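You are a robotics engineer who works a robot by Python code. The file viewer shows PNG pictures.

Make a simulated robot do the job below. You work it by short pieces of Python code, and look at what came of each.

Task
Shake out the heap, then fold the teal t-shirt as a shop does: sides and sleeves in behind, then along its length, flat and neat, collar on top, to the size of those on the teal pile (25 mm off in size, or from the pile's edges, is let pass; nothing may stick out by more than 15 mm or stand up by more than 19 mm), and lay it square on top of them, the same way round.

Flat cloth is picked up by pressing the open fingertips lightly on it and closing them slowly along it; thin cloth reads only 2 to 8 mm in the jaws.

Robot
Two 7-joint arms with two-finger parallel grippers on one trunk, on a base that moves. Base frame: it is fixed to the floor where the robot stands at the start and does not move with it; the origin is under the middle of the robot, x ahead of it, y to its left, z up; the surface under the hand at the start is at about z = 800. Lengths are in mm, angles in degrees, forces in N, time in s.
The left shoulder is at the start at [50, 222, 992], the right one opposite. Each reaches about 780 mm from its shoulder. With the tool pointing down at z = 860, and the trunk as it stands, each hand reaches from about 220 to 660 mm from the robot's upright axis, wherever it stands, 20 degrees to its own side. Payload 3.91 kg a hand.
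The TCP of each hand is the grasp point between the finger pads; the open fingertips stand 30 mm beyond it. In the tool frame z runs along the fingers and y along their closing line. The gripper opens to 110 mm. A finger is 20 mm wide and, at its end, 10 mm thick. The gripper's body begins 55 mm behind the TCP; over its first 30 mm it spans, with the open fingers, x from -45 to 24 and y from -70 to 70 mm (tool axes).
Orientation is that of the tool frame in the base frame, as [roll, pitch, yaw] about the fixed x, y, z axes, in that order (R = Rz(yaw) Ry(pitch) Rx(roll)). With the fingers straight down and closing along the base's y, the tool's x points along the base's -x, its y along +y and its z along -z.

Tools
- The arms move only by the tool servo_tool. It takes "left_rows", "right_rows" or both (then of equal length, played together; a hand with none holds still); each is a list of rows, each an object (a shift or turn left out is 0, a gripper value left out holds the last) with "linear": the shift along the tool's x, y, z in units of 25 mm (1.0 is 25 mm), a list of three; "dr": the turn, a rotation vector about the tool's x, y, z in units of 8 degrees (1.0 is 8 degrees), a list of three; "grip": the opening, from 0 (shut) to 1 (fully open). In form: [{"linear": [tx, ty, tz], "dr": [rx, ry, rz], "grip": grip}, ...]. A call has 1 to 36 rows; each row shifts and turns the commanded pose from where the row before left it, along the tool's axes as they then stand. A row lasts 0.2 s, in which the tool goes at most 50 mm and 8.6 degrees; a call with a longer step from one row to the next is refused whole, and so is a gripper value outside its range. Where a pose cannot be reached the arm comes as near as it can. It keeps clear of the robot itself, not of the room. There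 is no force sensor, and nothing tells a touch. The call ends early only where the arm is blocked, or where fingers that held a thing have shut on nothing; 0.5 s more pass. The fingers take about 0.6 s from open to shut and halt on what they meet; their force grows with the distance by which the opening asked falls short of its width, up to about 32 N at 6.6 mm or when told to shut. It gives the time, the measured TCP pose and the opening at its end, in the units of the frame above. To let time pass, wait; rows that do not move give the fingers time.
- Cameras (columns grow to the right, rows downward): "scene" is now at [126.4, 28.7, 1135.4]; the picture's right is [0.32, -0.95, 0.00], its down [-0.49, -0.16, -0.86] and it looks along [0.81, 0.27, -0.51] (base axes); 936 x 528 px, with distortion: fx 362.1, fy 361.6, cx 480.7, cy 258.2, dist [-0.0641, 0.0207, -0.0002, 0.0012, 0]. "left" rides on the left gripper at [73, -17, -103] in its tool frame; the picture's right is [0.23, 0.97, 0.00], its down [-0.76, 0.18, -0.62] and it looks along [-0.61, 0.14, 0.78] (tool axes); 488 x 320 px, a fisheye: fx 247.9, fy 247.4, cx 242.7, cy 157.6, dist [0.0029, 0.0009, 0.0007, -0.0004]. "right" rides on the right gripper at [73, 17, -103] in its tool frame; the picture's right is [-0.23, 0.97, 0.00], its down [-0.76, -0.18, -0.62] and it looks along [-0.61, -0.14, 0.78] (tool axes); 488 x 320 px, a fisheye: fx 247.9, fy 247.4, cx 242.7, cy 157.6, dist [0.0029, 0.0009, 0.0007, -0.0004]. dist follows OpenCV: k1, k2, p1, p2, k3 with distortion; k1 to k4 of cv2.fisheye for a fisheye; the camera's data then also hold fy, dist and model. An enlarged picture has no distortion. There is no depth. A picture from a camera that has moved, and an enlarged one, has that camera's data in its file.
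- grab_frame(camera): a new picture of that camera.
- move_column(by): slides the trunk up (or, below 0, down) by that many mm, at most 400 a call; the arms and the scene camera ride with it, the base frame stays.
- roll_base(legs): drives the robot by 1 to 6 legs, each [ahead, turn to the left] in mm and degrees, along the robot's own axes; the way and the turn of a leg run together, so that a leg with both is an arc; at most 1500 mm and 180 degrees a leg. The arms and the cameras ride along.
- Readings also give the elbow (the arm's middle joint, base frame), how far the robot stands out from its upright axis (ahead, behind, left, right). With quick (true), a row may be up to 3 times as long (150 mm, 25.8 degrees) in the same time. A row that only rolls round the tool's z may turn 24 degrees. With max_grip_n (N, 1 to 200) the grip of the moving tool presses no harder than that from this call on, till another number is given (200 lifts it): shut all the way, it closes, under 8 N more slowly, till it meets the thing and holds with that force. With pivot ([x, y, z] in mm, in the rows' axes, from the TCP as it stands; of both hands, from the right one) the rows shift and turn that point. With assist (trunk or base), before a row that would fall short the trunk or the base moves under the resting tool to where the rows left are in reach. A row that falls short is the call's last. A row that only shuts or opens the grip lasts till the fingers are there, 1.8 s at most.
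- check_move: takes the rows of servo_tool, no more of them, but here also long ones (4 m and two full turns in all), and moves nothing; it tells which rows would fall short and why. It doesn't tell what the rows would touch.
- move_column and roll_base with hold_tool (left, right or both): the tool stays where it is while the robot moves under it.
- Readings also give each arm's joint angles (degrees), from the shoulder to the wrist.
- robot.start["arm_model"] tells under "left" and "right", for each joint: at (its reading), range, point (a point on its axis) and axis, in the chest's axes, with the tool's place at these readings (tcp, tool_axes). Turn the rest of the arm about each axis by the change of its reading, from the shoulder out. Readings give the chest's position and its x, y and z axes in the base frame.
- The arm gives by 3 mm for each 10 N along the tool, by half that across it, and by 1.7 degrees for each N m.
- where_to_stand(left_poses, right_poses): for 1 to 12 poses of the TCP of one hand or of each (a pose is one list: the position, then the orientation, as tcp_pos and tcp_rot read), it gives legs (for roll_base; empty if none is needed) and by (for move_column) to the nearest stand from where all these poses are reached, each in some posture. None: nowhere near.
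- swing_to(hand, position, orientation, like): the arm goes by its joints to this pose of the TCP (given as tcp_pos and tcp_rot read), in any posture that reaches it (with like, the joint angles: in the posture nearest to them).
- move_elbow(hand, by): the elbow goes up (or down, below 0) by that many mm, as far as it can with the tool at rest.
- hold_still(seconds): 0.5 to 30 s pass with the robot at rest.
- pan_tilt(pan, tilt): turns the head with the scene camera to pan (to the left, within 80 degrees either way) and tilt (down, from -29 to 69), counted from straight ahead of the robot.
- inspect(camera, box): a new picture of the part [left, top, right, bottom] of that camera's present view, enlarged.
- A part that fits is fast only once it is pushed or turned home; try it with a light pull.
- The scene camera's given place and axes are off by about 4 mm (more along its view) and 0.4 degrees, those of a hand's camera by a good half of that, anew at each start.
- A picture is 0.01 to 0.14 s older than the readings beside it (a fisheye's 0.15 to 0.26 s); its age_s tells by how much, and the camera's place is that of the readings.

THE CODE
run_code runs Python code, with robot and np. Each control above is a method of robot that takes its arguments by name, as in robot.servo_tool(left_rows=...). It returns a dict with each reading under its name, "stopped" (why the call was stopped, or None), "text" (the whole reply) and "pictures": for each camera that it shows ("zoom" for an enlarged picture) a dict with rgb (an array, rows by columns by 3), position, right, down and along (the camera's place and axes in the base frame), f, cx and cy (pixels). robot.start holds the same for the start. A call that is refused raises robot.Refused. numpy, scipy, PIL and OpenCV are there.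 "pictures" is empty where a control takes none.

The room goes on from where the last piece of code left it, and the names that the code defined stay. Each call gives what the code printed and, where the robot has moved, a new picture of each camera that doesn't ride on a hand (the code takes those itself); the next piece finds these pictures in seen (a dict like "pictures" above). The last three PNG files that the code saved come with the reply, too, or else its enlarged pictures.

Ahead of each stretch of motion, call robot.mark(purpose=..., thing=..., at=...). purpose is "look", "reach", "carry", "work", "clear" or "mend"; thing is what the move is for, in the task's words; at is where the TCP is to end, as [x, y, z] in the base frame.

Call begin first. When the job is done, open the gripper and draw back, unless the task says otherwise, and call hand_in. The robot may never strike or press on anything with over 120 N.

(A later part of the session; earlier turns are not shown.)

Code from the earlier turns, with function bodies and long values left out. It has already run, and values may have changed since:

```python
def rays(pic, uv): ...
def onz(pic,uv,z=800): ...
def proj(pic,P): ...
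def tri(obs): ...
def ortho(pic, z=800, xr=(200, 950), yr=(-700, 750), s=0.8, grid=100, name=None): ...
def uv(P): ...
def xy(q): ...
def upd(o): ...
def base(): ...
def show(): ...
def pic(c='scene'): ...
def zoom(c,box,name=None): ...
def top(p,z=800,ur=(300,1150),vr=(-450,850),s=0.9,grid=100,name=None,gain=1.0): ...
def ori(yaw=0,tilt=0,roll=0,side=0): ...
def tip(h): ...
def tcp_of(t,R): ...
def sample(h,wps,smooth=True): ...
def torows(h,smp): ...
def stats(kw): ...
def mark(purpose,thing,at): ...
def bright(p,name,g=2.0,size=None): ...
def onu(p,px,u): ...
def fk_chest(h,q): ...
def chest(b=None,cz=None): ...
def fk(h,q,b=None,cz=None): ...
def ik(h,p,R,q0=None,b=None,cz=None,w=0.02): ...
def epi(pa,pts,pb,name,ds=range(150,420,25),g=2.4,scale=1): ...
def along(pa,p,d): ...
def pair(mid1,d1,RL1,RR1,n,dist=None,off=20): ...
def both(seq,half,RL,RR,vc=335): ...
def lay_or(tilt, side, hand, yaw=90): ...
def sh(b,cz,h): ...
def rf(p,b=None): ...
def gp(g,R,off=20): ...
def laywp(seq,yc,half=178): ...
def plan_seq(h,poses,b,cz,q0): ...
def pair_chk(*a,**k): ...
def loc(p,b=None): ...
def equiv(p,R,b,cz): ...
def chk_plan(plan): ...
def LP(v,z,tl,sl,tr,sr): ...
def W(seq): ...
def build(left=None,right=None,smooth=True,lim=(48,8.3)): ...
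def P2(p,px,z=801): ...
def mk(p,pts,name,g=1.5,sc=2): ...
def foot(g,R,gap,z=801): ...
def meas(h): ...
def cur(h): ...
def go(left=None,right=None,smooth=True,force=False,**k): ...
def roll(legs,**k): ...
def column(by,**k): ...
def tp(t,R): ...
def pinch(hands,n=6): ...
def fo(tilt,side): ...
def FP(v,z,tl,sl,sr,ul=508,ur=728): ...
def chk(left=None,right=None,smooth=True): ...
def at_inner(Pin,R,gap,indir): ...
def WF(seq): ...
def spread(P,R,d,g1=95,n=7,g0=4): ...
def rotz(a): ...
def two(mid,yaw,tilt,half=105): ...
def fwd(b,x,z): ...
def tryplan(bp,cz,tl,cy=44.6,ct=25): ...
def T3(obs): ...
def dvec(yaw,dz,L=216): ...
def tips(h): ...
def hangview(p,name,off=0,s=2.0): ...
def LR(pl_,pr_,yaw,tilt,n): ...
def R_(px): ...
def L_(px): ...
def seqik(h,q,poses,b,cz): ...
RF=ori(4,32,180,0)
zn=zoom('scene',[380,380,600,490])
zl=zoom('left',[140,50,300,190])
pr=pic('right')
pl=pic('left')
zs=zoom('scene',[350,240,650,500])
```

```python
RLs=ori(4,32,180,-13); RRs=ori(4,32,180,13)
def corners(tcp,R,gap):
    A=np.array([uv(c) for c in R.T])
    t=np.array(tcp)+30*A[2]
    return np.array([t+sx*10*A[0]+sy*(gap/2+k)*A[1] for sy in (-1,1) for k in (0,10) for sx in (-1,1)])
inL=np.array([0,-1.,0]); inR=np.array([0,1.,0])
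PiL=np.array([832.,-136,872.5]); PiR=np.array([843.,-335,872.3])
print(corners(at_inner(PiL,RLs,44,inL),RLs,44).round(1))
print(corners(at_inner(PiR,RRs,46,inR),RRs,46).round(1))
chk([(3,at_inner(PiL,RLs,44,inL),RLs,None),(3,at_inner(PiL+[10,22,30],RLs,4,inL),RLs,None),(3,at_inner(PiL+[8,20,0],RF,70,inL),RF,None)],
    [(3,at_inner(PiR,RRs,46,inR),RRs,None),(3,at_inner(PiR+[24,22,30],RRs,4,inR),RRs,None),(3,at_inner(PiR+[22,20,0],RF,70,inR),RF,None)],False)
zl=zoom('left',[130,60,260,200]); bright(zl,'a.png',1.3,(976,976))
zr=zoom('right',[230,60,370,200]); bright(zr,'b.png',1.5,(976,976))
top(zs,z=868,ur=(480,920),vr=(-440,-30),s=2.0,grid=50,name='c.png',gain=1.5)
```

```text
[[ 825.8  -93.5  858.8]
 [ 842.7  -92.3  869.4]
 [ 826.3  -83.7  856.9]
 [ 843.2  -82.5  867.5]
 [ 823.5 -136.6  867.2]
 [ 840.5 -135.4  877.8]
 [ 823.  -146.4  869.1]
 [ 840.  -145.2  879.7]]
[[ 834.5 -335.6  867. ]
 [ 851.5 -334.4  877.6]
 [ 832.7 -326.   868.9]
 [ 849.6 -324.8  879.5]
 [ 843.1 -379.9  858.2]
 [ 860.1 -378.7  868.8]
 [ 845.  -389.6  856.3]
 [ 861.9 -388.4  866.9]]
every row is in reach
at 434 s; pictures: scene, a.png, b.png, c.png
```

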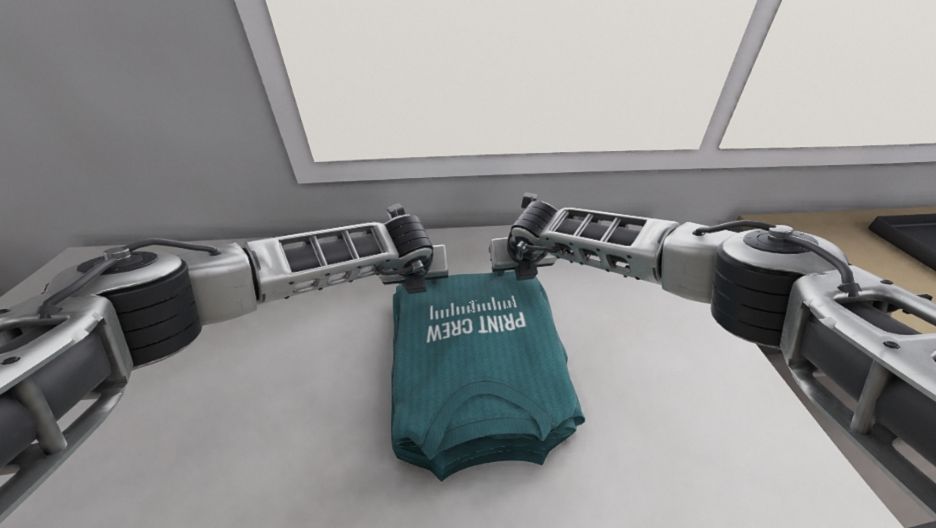

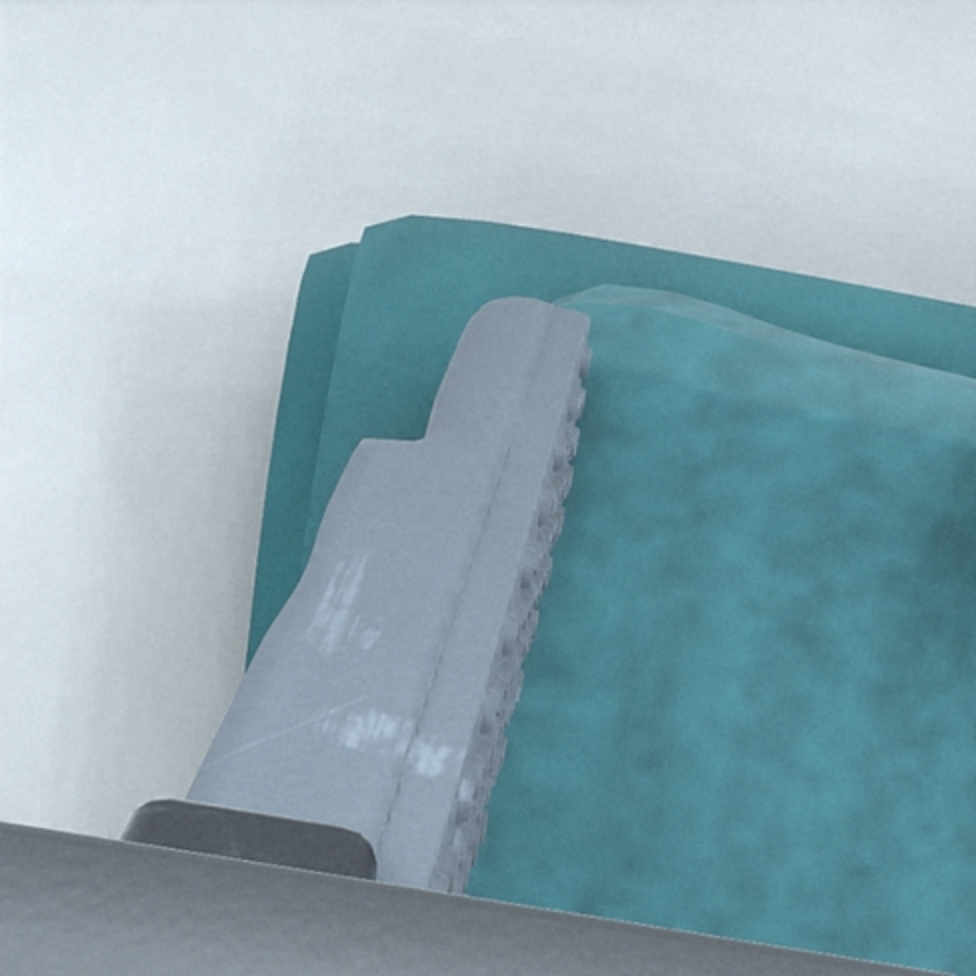

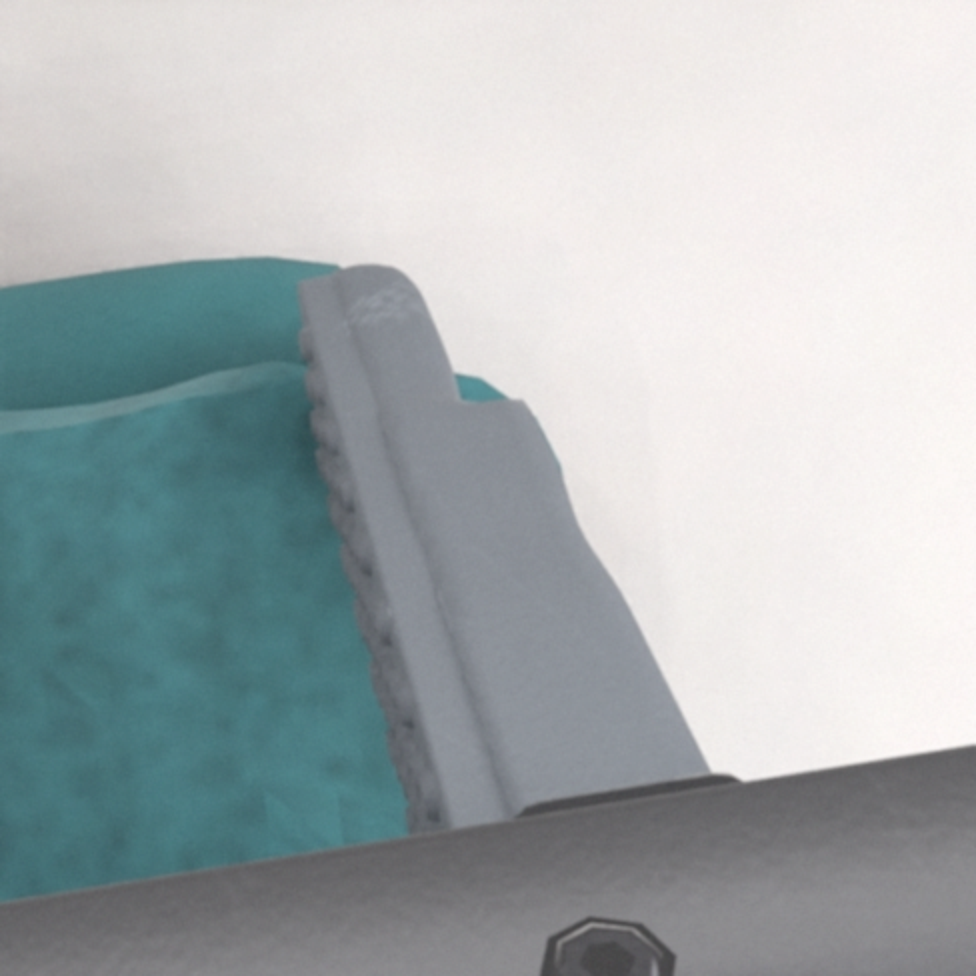

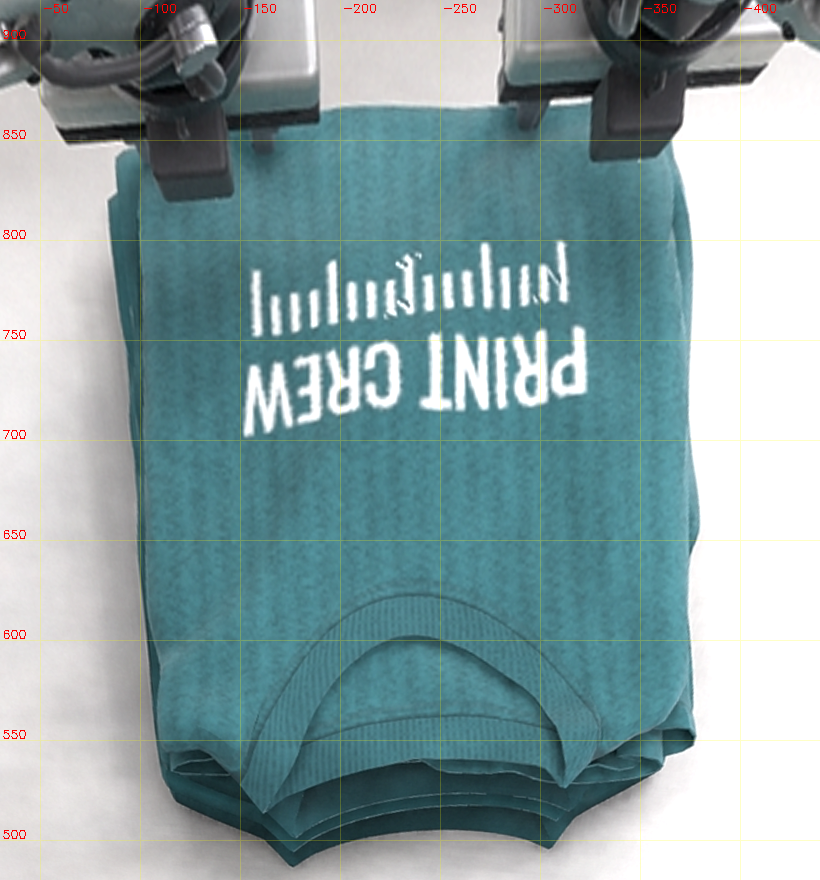

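```python
PiL=np.array([833.,-135,872.3]); PiR=np.array([838.,-336,872.0])
mark('reach','teal t-shirt: pinch both fold corners',at_inner(PiR,RRs,4,inR))
go(left=[(2,tp([843,-135,893],RF),RF,None),(2,at_inner(PiL+[0,0,20],RLs,44,inL),RLs,44/110),(3,at_inner(PiL,RLs,44,inL),RLs,None)],
   right=[(2,tp([858,-322,893],RF),RF,None),(2,at_inner(PiR+[0,0,20],RRs,46,inR),RRs,46/110),(3,at_inner(PiR,RRs,46,inR),RRs,None)])
zl=zoom('left',[130,60,320,210]); bright(zl,'a.png',1.3,(976,976))
zr=zoom('right',[170,60,370,210]); bright(zr,'b.png',1.5,(976,976))
```

```text
left meas-cmd [ 0.4 -0.2  1.2]
right meas-cmd [-0.2 -0.4  1.9]
left uvz [ 818.6 -108.   894.1] rot [166.8, -32.2, -9.9] gap 44.4 q [69.1, 29.9, -92.2, 73.1, -128.1, 44.8, 63.3] elb [ 527.1  126.3 1140. ]
right uvz [ 827.1 -366.4  894.3] rot [-166.9, -31.9, -9.8] gap 46.6 q [71.2, 22.6, -93.4, 57.2, -103.0, 37.7, 26.5] elb [ 491.5 -545.3 1144. ]
base [ 199.3 -204.4   -4.5] chest z 1235.9 t 435.5 out [670.0, 290.0, 420.0, 380.0] head [-0.1, 40.1]
at 436 s; pictures: scene, a.png, b.png
```

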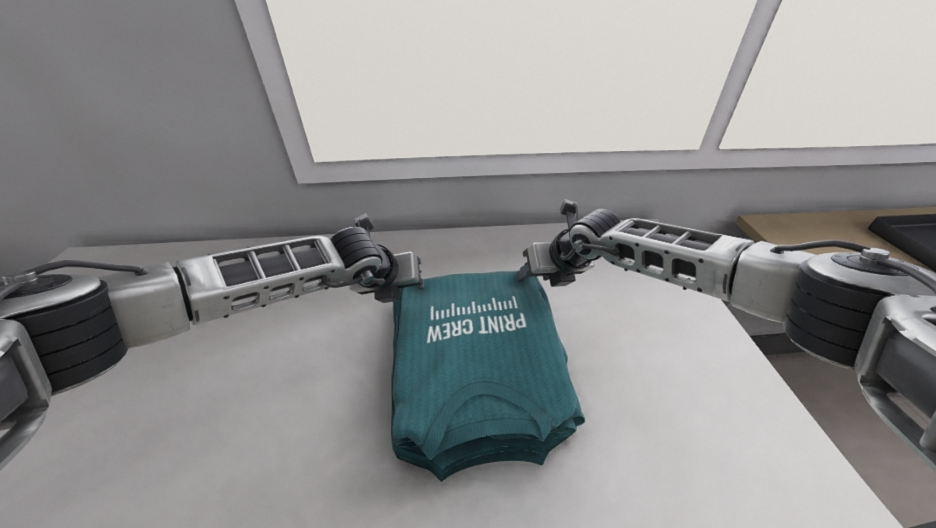

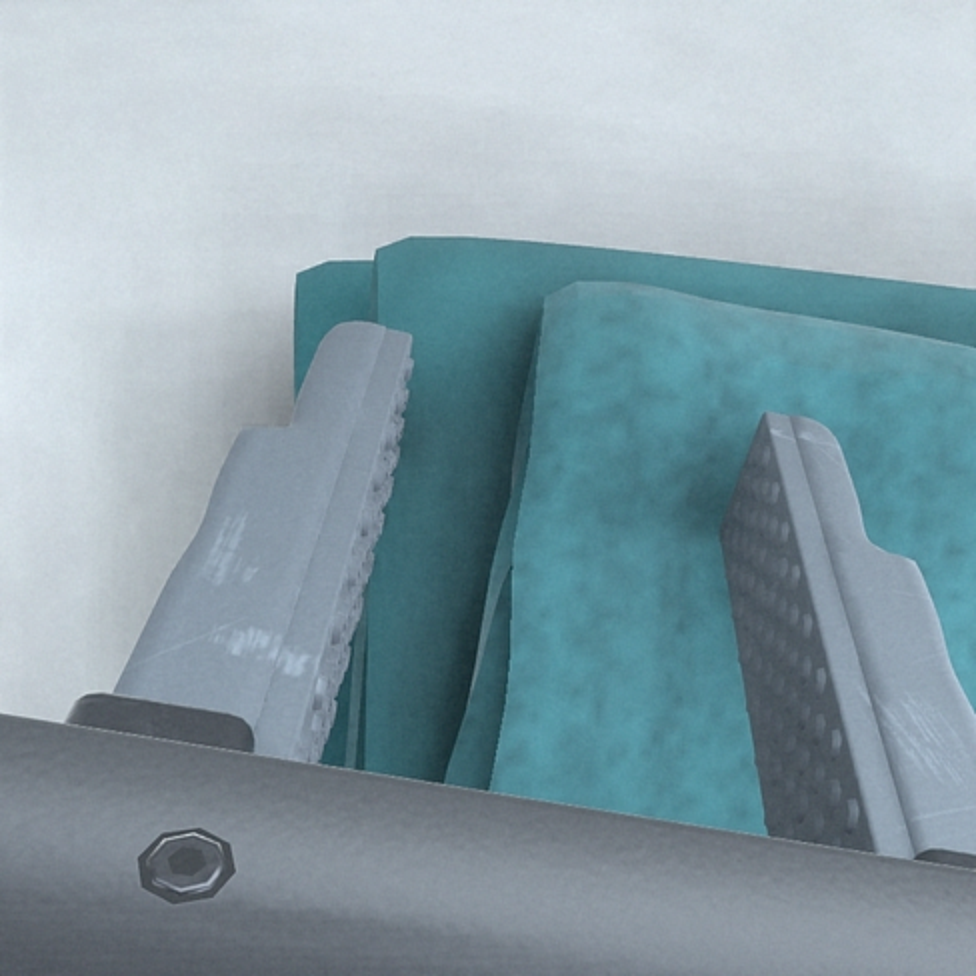

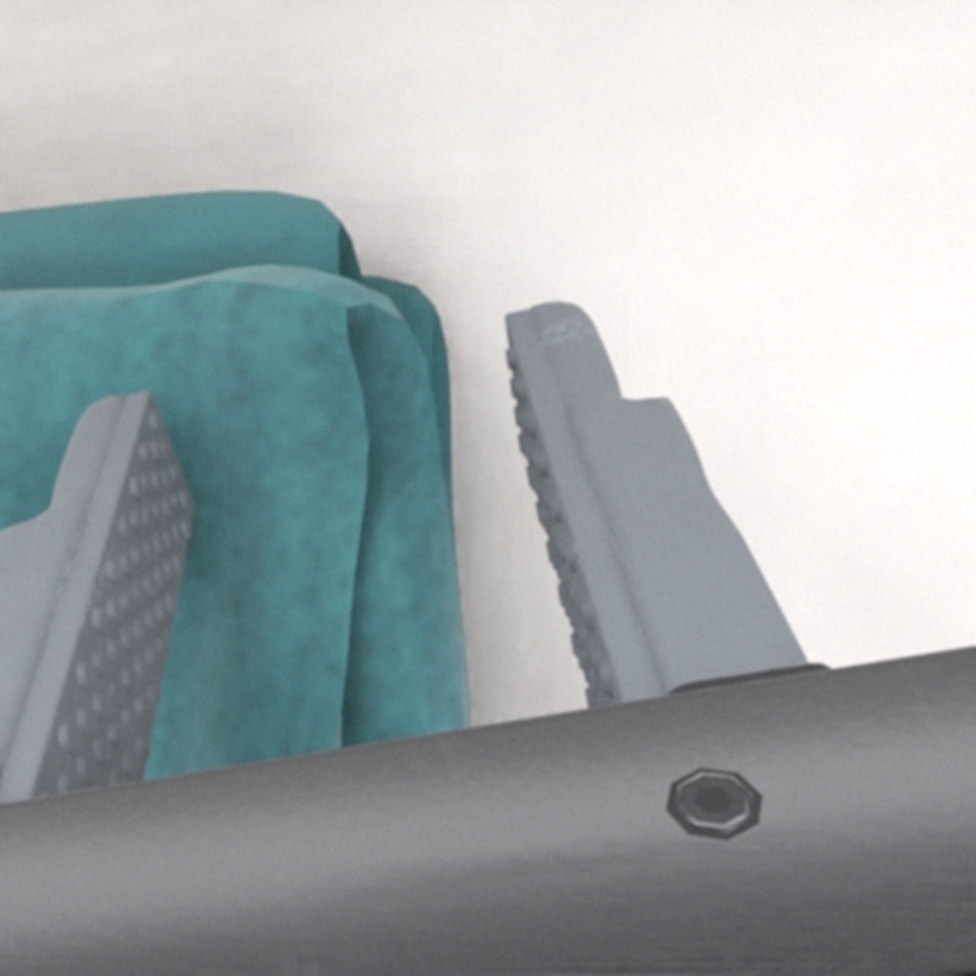

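```python
RLt=ori(4,32,180,-20); RRt=ori(4,32,180,20)
print(corners(at_inner(PiL,RLt,25,inL),RLt,25)[:,2].round(1))
go(left=[(3,at_inner(PiL+[0,0,.5],RLt,25,inL),RLt,(44/110,25/110)),(4,at_inner(PiL+[0,0,.5],RLt,5,inL),RLt,(25/110,0)),(2,None,None,0)],
   right=[(3,at_inner(PiR+[0,0,.8],RRt,27,inR),RRt,(46/110,27/110)),(4,at_inner(PiR+[0,0,.8],RRt,5,inR),RRt,(27/110,0)),(2,None,None,0)],smooth=False)
zl=zoom('left',[150,50,330,200]); bright(zl,'a.png',1.3,(976,976))
zr=zoom('right',[150,50,330,200]); bright(zr,'b.png',1.5,(976,976))
zs=zoom('scene',[350,240,650,500]); bright(zs,'c.png',1.6)
```

```text
[859.7 870.3 856.8 867.4 867.  877.6 869.9 880.5]
left meas-cmd [0.1 0.2 1.4]
right meas-cmd [ 0.1 -1.5  1.5]
left uvz [ 817.8 -123.2  897.4] rot [159.8, -32.4, -9.7] gap 3.6 q [67.8, 30.7, -90.5, 73.0, -123.6, 38.8, 58.2] elb [ 524.2  129.7 1135. ]
right uvz [ 824.5 -351.1  897.5] rot [-159.7, -32.0, -10.1] gap 6.6 q [68.9, 22.7, -88.8, 56.0, -94.0, 36.8, 15.4] elb [ 488.4 -545.  1135. ]
base [ 199.3 -204.4   -4.5] chest z 1235.7 t 437.6 out [670.0, 290.0, 420.0, 380.0] head [-0.1, 40.1]
at 438 s; pictures: scene, a.png, b.png, c.png
```

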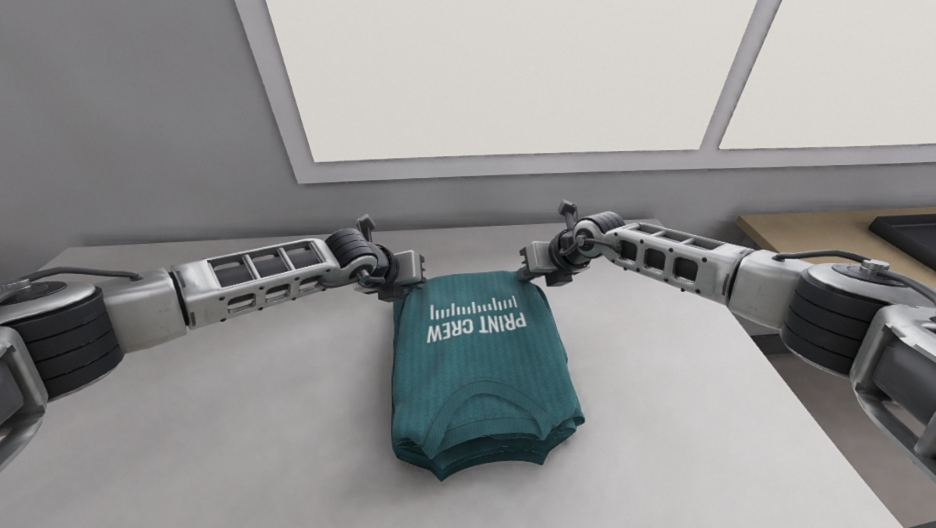

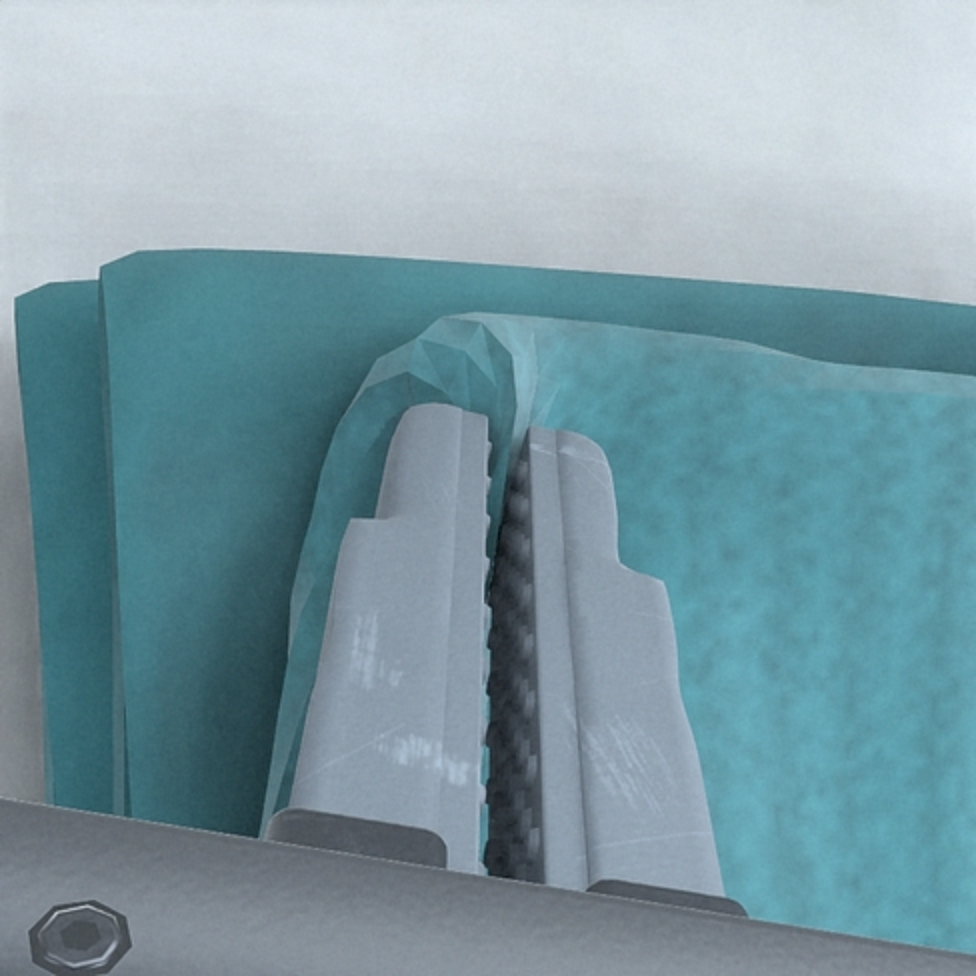

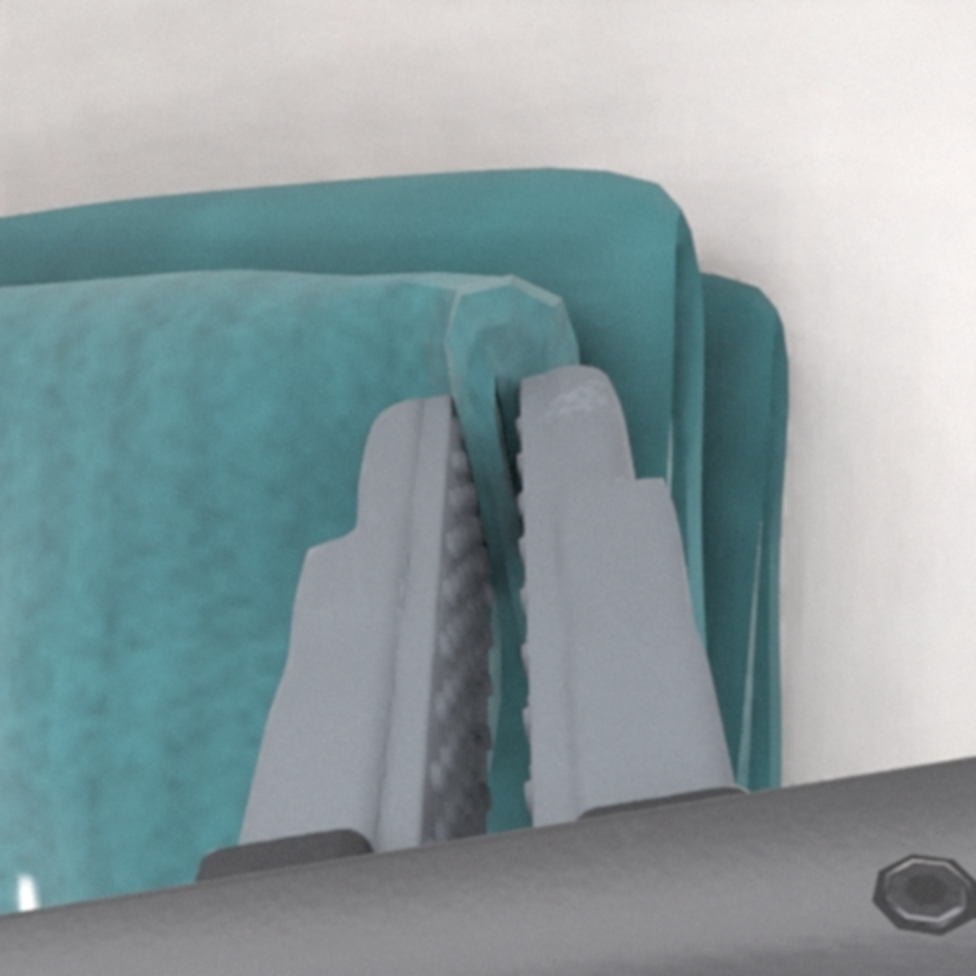

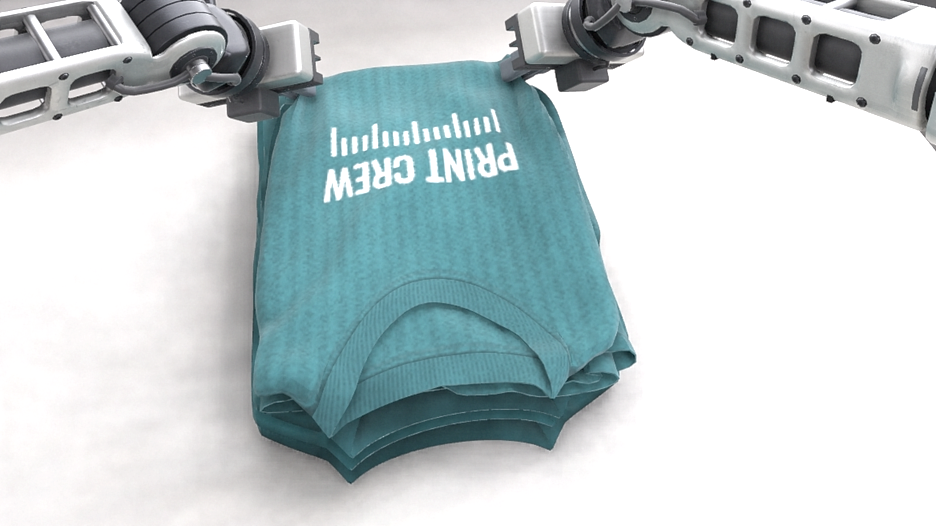

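```python
mark('carry','teal t-shirt: square on the teal pile',at_inner(PiR+[20,18,2],RRt,6,inR))
go(left=[(2,at_inner(PiL+[0,1,16],RLt,5,inL),RLt,None),(5,at_inner(PiL+[7,19,16],RLt,5,inL),RLt,None)],
   right=[(2,at_inner(PiR+[1,0,16],RRt,5,inR),RRt,None),(5,at_inner(PiR+[19,18,16],RRt,5,inR),RRt,None)])
zl=zoom('left',[130,30,330,200]); bright(zl,'a.png',1.3,(976,976))
zr=zoom('right',[150,30,350,200]); bright(zr,'b.png',1.5,(976,976))
zs=zoom('scene',[350,240,650,500]); top(zs,z=868,ur=(480,920),vr=(-440,-30),s=2.0,grid=50,name='c.png',gain=1.5)
```

```text
left meas-cmd [ 0.4 -0.1  0. ]
right meas-cmd [-0.6 -0.8  0.4]
left uvz [ 825.1 -104.5  911.5] rot [159.8, -32.3, -9.7] gap 3.2 q [69.0, 33.1, -89.6, 73.3, -119.6, 39.2, 53.9] elb [ 521.3  141.3 1144. ]
right uvz [ 842.8 -332.4  911.6] rot [-159.8, -31.8, -10.1] gap 6.5 q [71.1, 17.4, -89.3, 49.0, -90.5, 38.3, 12.9] elb [ 501.5 -519.1 1143. ]
base [ 199.3 -204.4   -4.5] chest z 1237.0 t 439.6 out [690.0, 290.0, 430.0, 350.0] head [-0.1, 40.1]
at 440 s; pictures: scene, a.png, b.png, c.png
```

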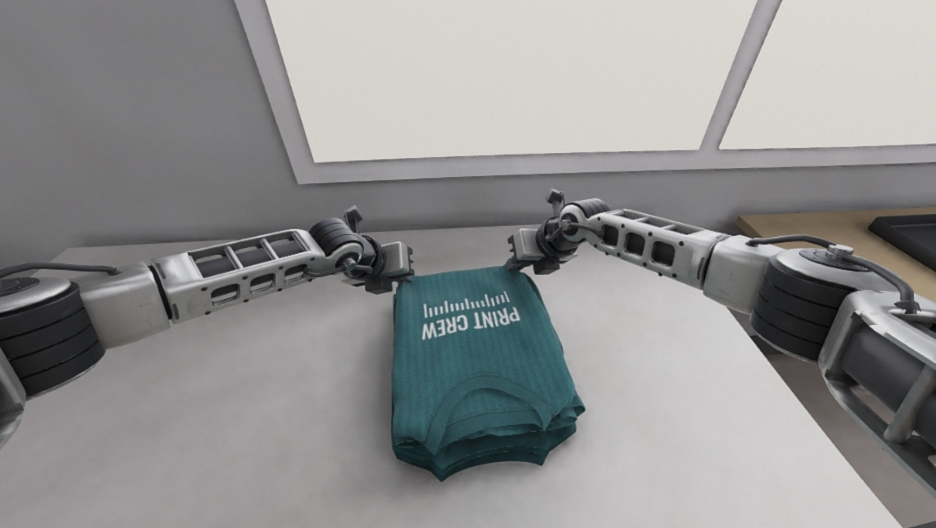

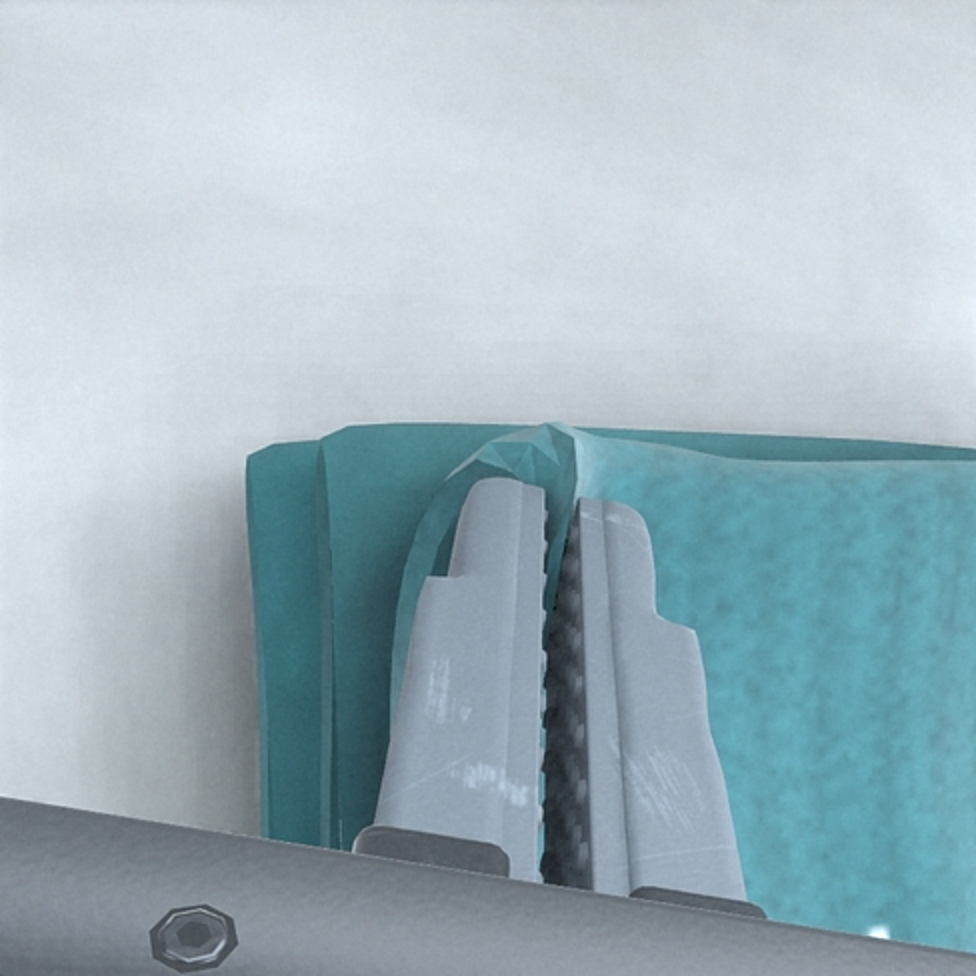

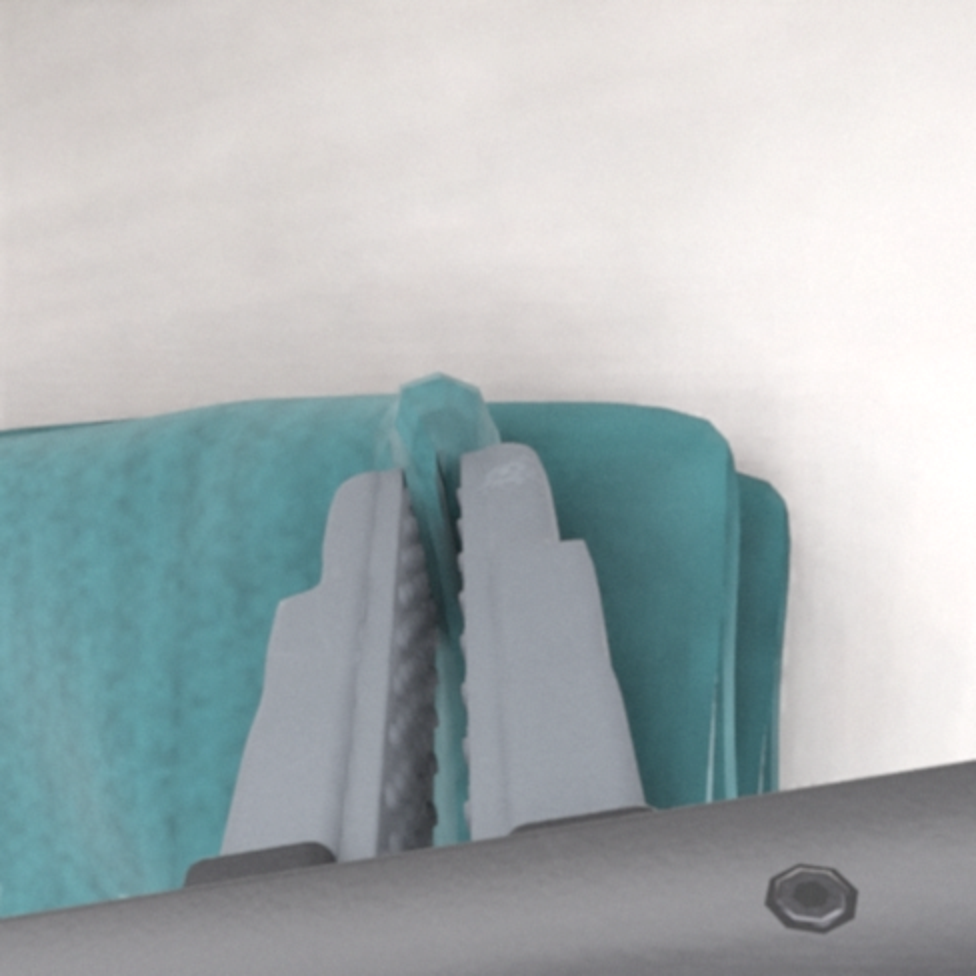

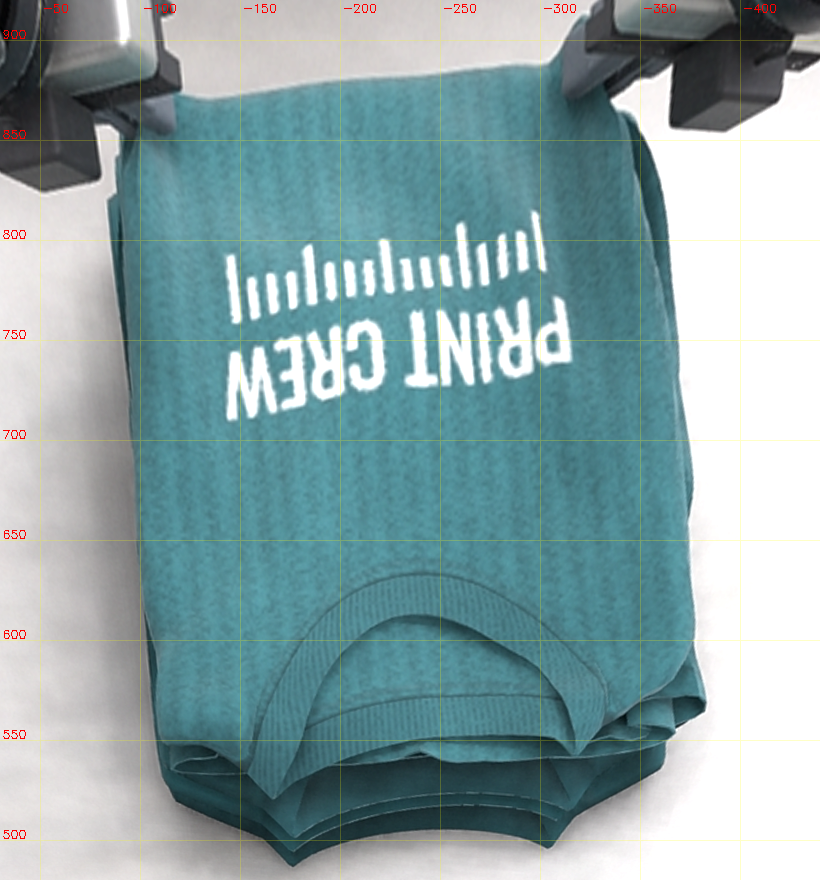

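```python
PiL2=PiL+[7,19,0.3]; PiR2=PiR+[19,18,0.3]
RLu=ori(4,32,180,-8); RRu=ori(4,32,180,8)
mark('clear','teal t-shirt: let go of the fold corners',at_inner(PiR2,RF,50,inR))
go(left=[(3,at_inner(PiL2,RLu,4,inL),RLu,None),(5,at_inner(PiL2,RF,48,inL),RF,(4/110,48/110))],
   right=[(3,at_inner(PiR2,RRu,6,inR),RRu,None),(5,at_inner(PiR2,RF,52,inR),RF,(6/110,52/110))],smooth=False)
zl=zoom('left',[130,50,330,210]); bright(zl,'a.png',1.3,(976,976))
zr=zoom('right',[160,50,370,210]); bright(zr,'b.png',1.5,(976,976))
zs=zoom('scene',[350,240,650,500]); bright(zs,'c.png',1.6)
```

```text
left meas-cmd [-0.1 -0.4  0.8]
right meas-cmd [ 0.5 -0.3  1. ]
left uvz [822.4 -93.5 898.8] rot [179.6, -32.0, -9.9] gap 48.5 q [71.3, 25.6, -94.0, 70.6, -133.4, 57.8, 69.1] elb [ 537.8  104.2 1147. ]
right uvz [ 843.5 -345.3  898.7] rot [-179.9, -32.1, -10.1] gap 51.9 q [76.2, 12.3, -103.2, 51.2, -114.7, 43.7, 45.9] elb [ 513.9 -494.4 1162. ]
base [ 199.3 -204.4   -4.5] chest z 1237.0 t 441.8 out [680.0, 290.0, 400.0, 340.0] head [-0.1, 40.1]
at 442 s; pictures: scene, a.png, b.png, c.png
```

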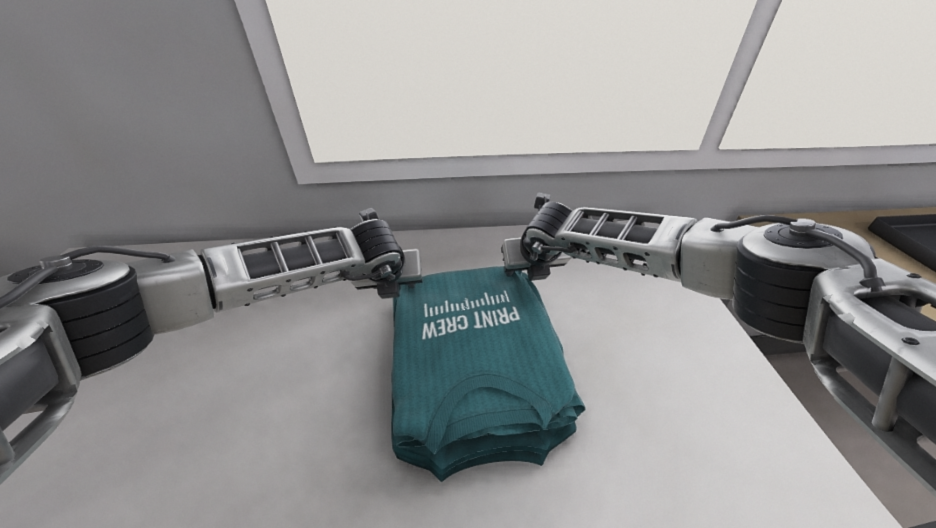

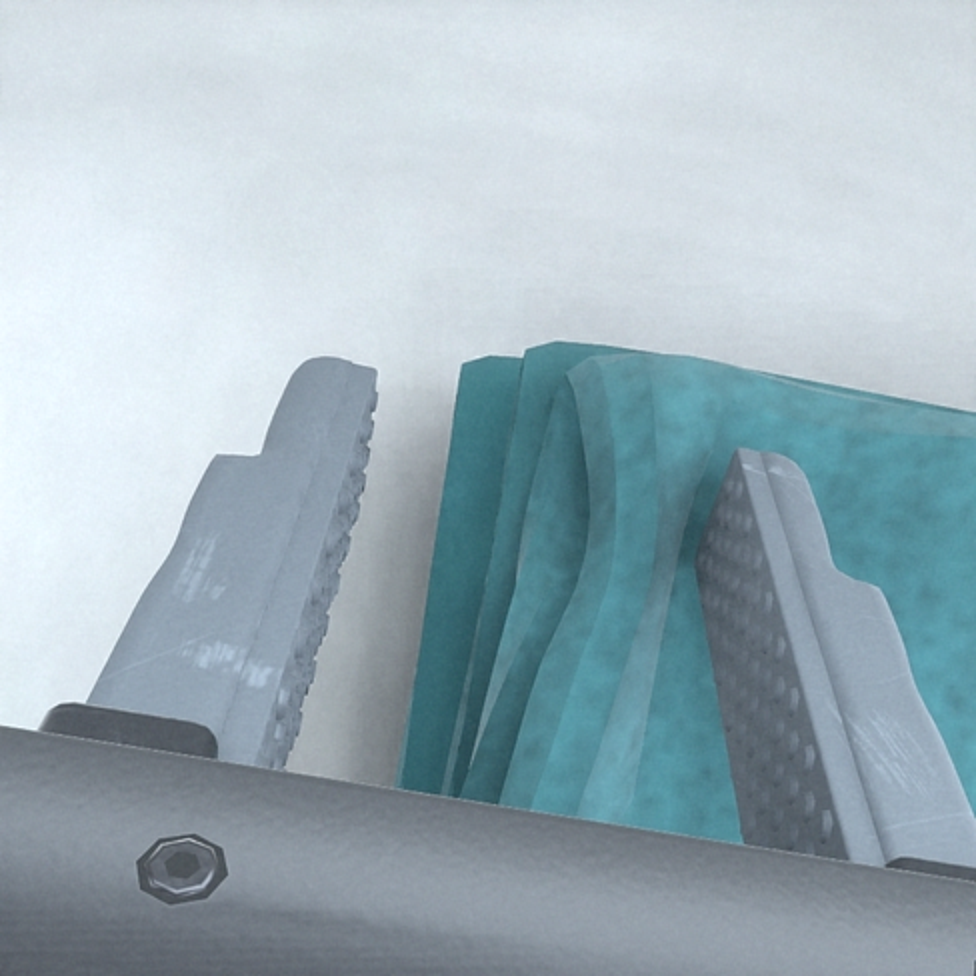

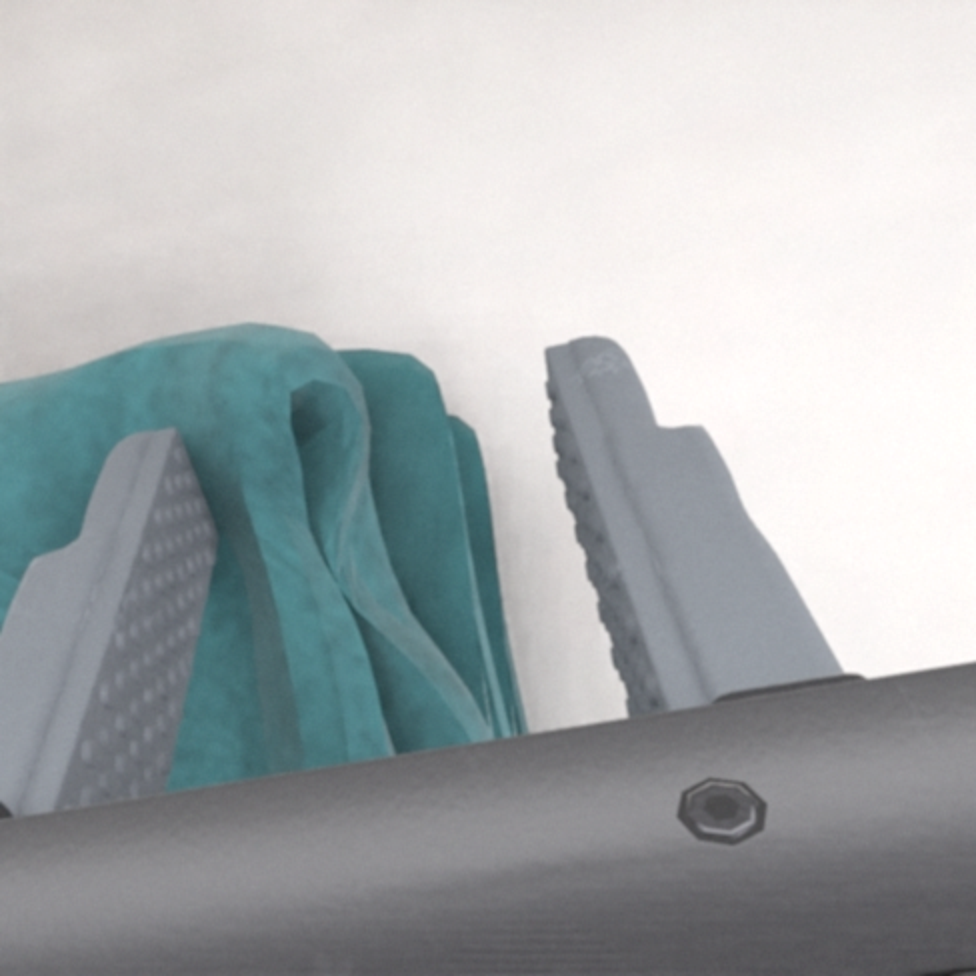

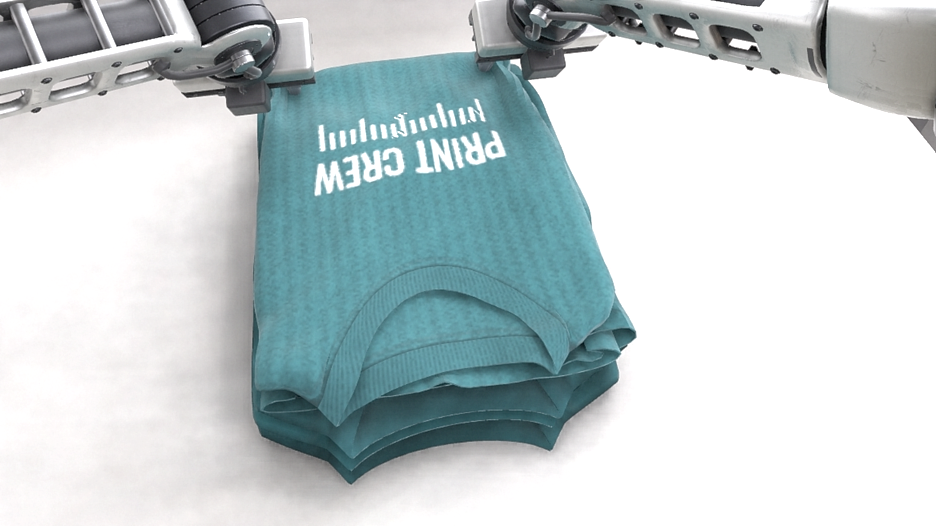

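```python
RLv=ori(4,32,180,2); RRv=ori(4,32,180,-2)
QL=np.array([843.,-135,872.0]); QR=np.array([860.,-299,872.0])
mark('work','teal t-shirt: flatten the fold corners',at_inner(QR,RRv,66,inR))
wl=[(2,at_inner(PiL2+[0,-2,26],RF,40,inL),RF,40/110),(2,at_inner(QL+[0,0,26],RF,3,inL),RF,3/110),(3,at_inner(QL,RF,3,inL),RF,None)]
wr=[(2,at_inner(PiR2+[0,2,26],RF,44,inR),RF,44/110),(2,at_inner(QR+[0,0,26],RF,3,inR),RF,3/110),(3,at_inner(QR,RF,3,inR),RF,None)]
wl+=[(7,at_inner(QL,RLv,62,inL),RLv,(3/110,62/110))]; wr+=[(7,at_inner(QR,RRv,66,inR),RRv,(3/110,66/110))]
go(left=wl,right=wr,smooth=False)
zl=zoom('left',[130,50,330,210]); bright(zl,'a.png',1.3,(976,976))
zr=zoom('right',[160,50,370,210]); bright(zr,'b.png',1.5,(976,976))
zs=zoom('scene',[350,240,650,500]); bright(zs,'c.png',1.6)
```

```text
left meas-cmd [-0.6  0.1  1. ]
right meas-cmd [-0.7  1.6  0.6]
left uvz [ 823.9 -106.1  899.3] rot [-178.1, -31.9, -10.0] gap 61.9 q [72.4, 22.2, -95.5, 68.2, -133.2, 60.1, 70.6] elb [ 543.1   87.  1148. ]
right uvz [ 845.  -330.4  899. ] rot [178.4, -32.1, -9.9] gap 66.5 q [76.2, 9.2, -103.2, 49.2, -116.5, 45.7, 47.9] elb [ 517.3 -479.1 1160. ]
base [ 199.4 -204.3   -4.5] chest z 1235.5 t 445.2 out [680.0, 290.0, 380.0, 320.0] head [-0.1, 40.1]
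at 445 s; pictures: scene, a.png, b.png, c.png
```

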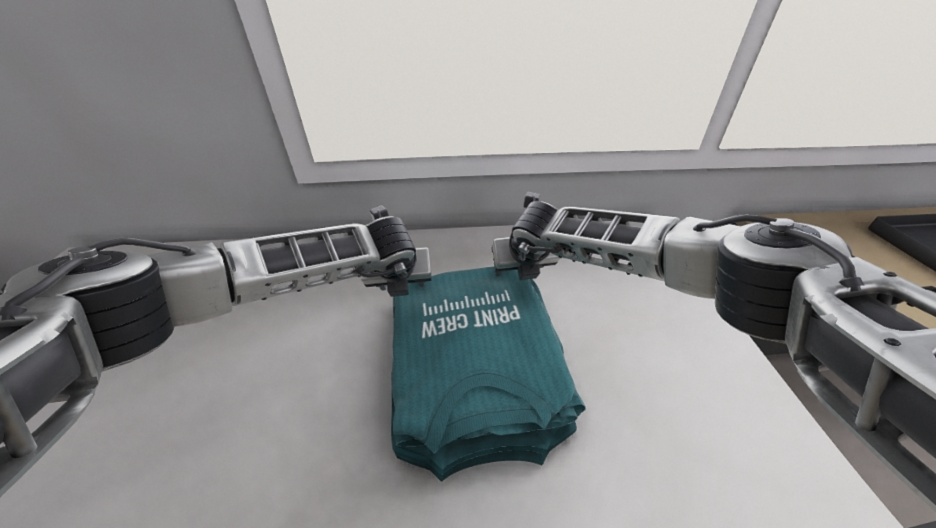

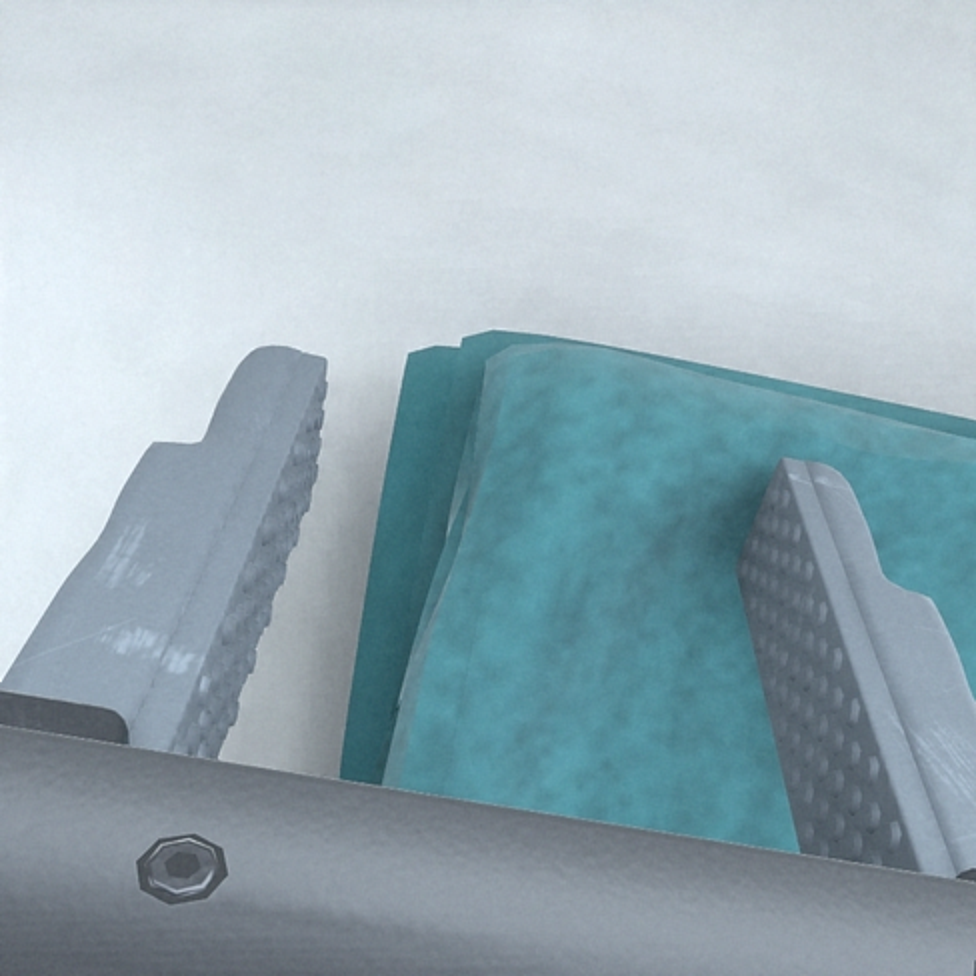

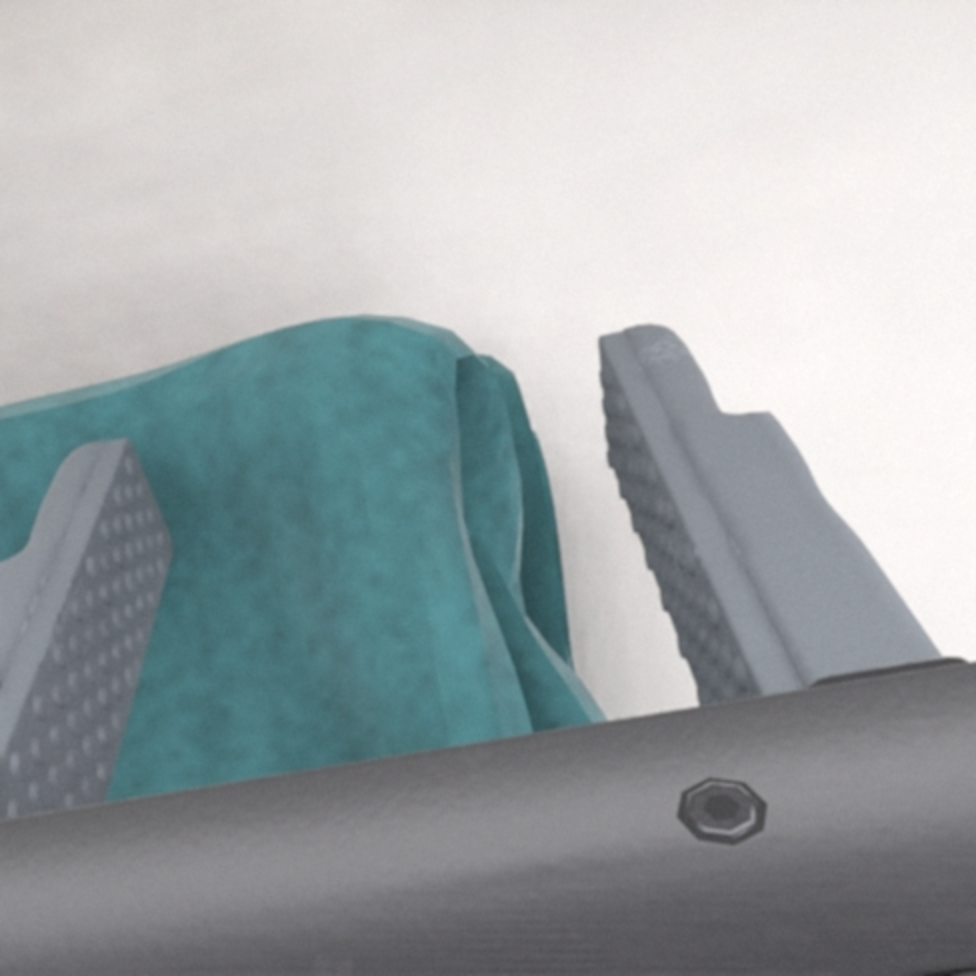

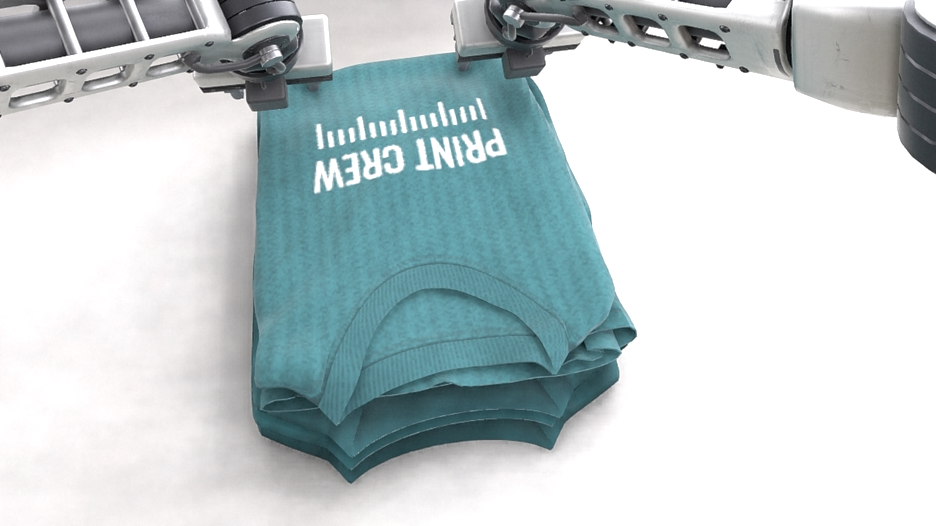

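```python
zn=zoom('scene',[380,360,600,490]); bright(zn,'a.png',1.7)
top(zn,z=870,ur=(490,640),vr=(-410,-90),s=3.0,grid=20,name='b.png',gain=1.7)
```

```text
at 445 s; pictures: a.png, b.png
```

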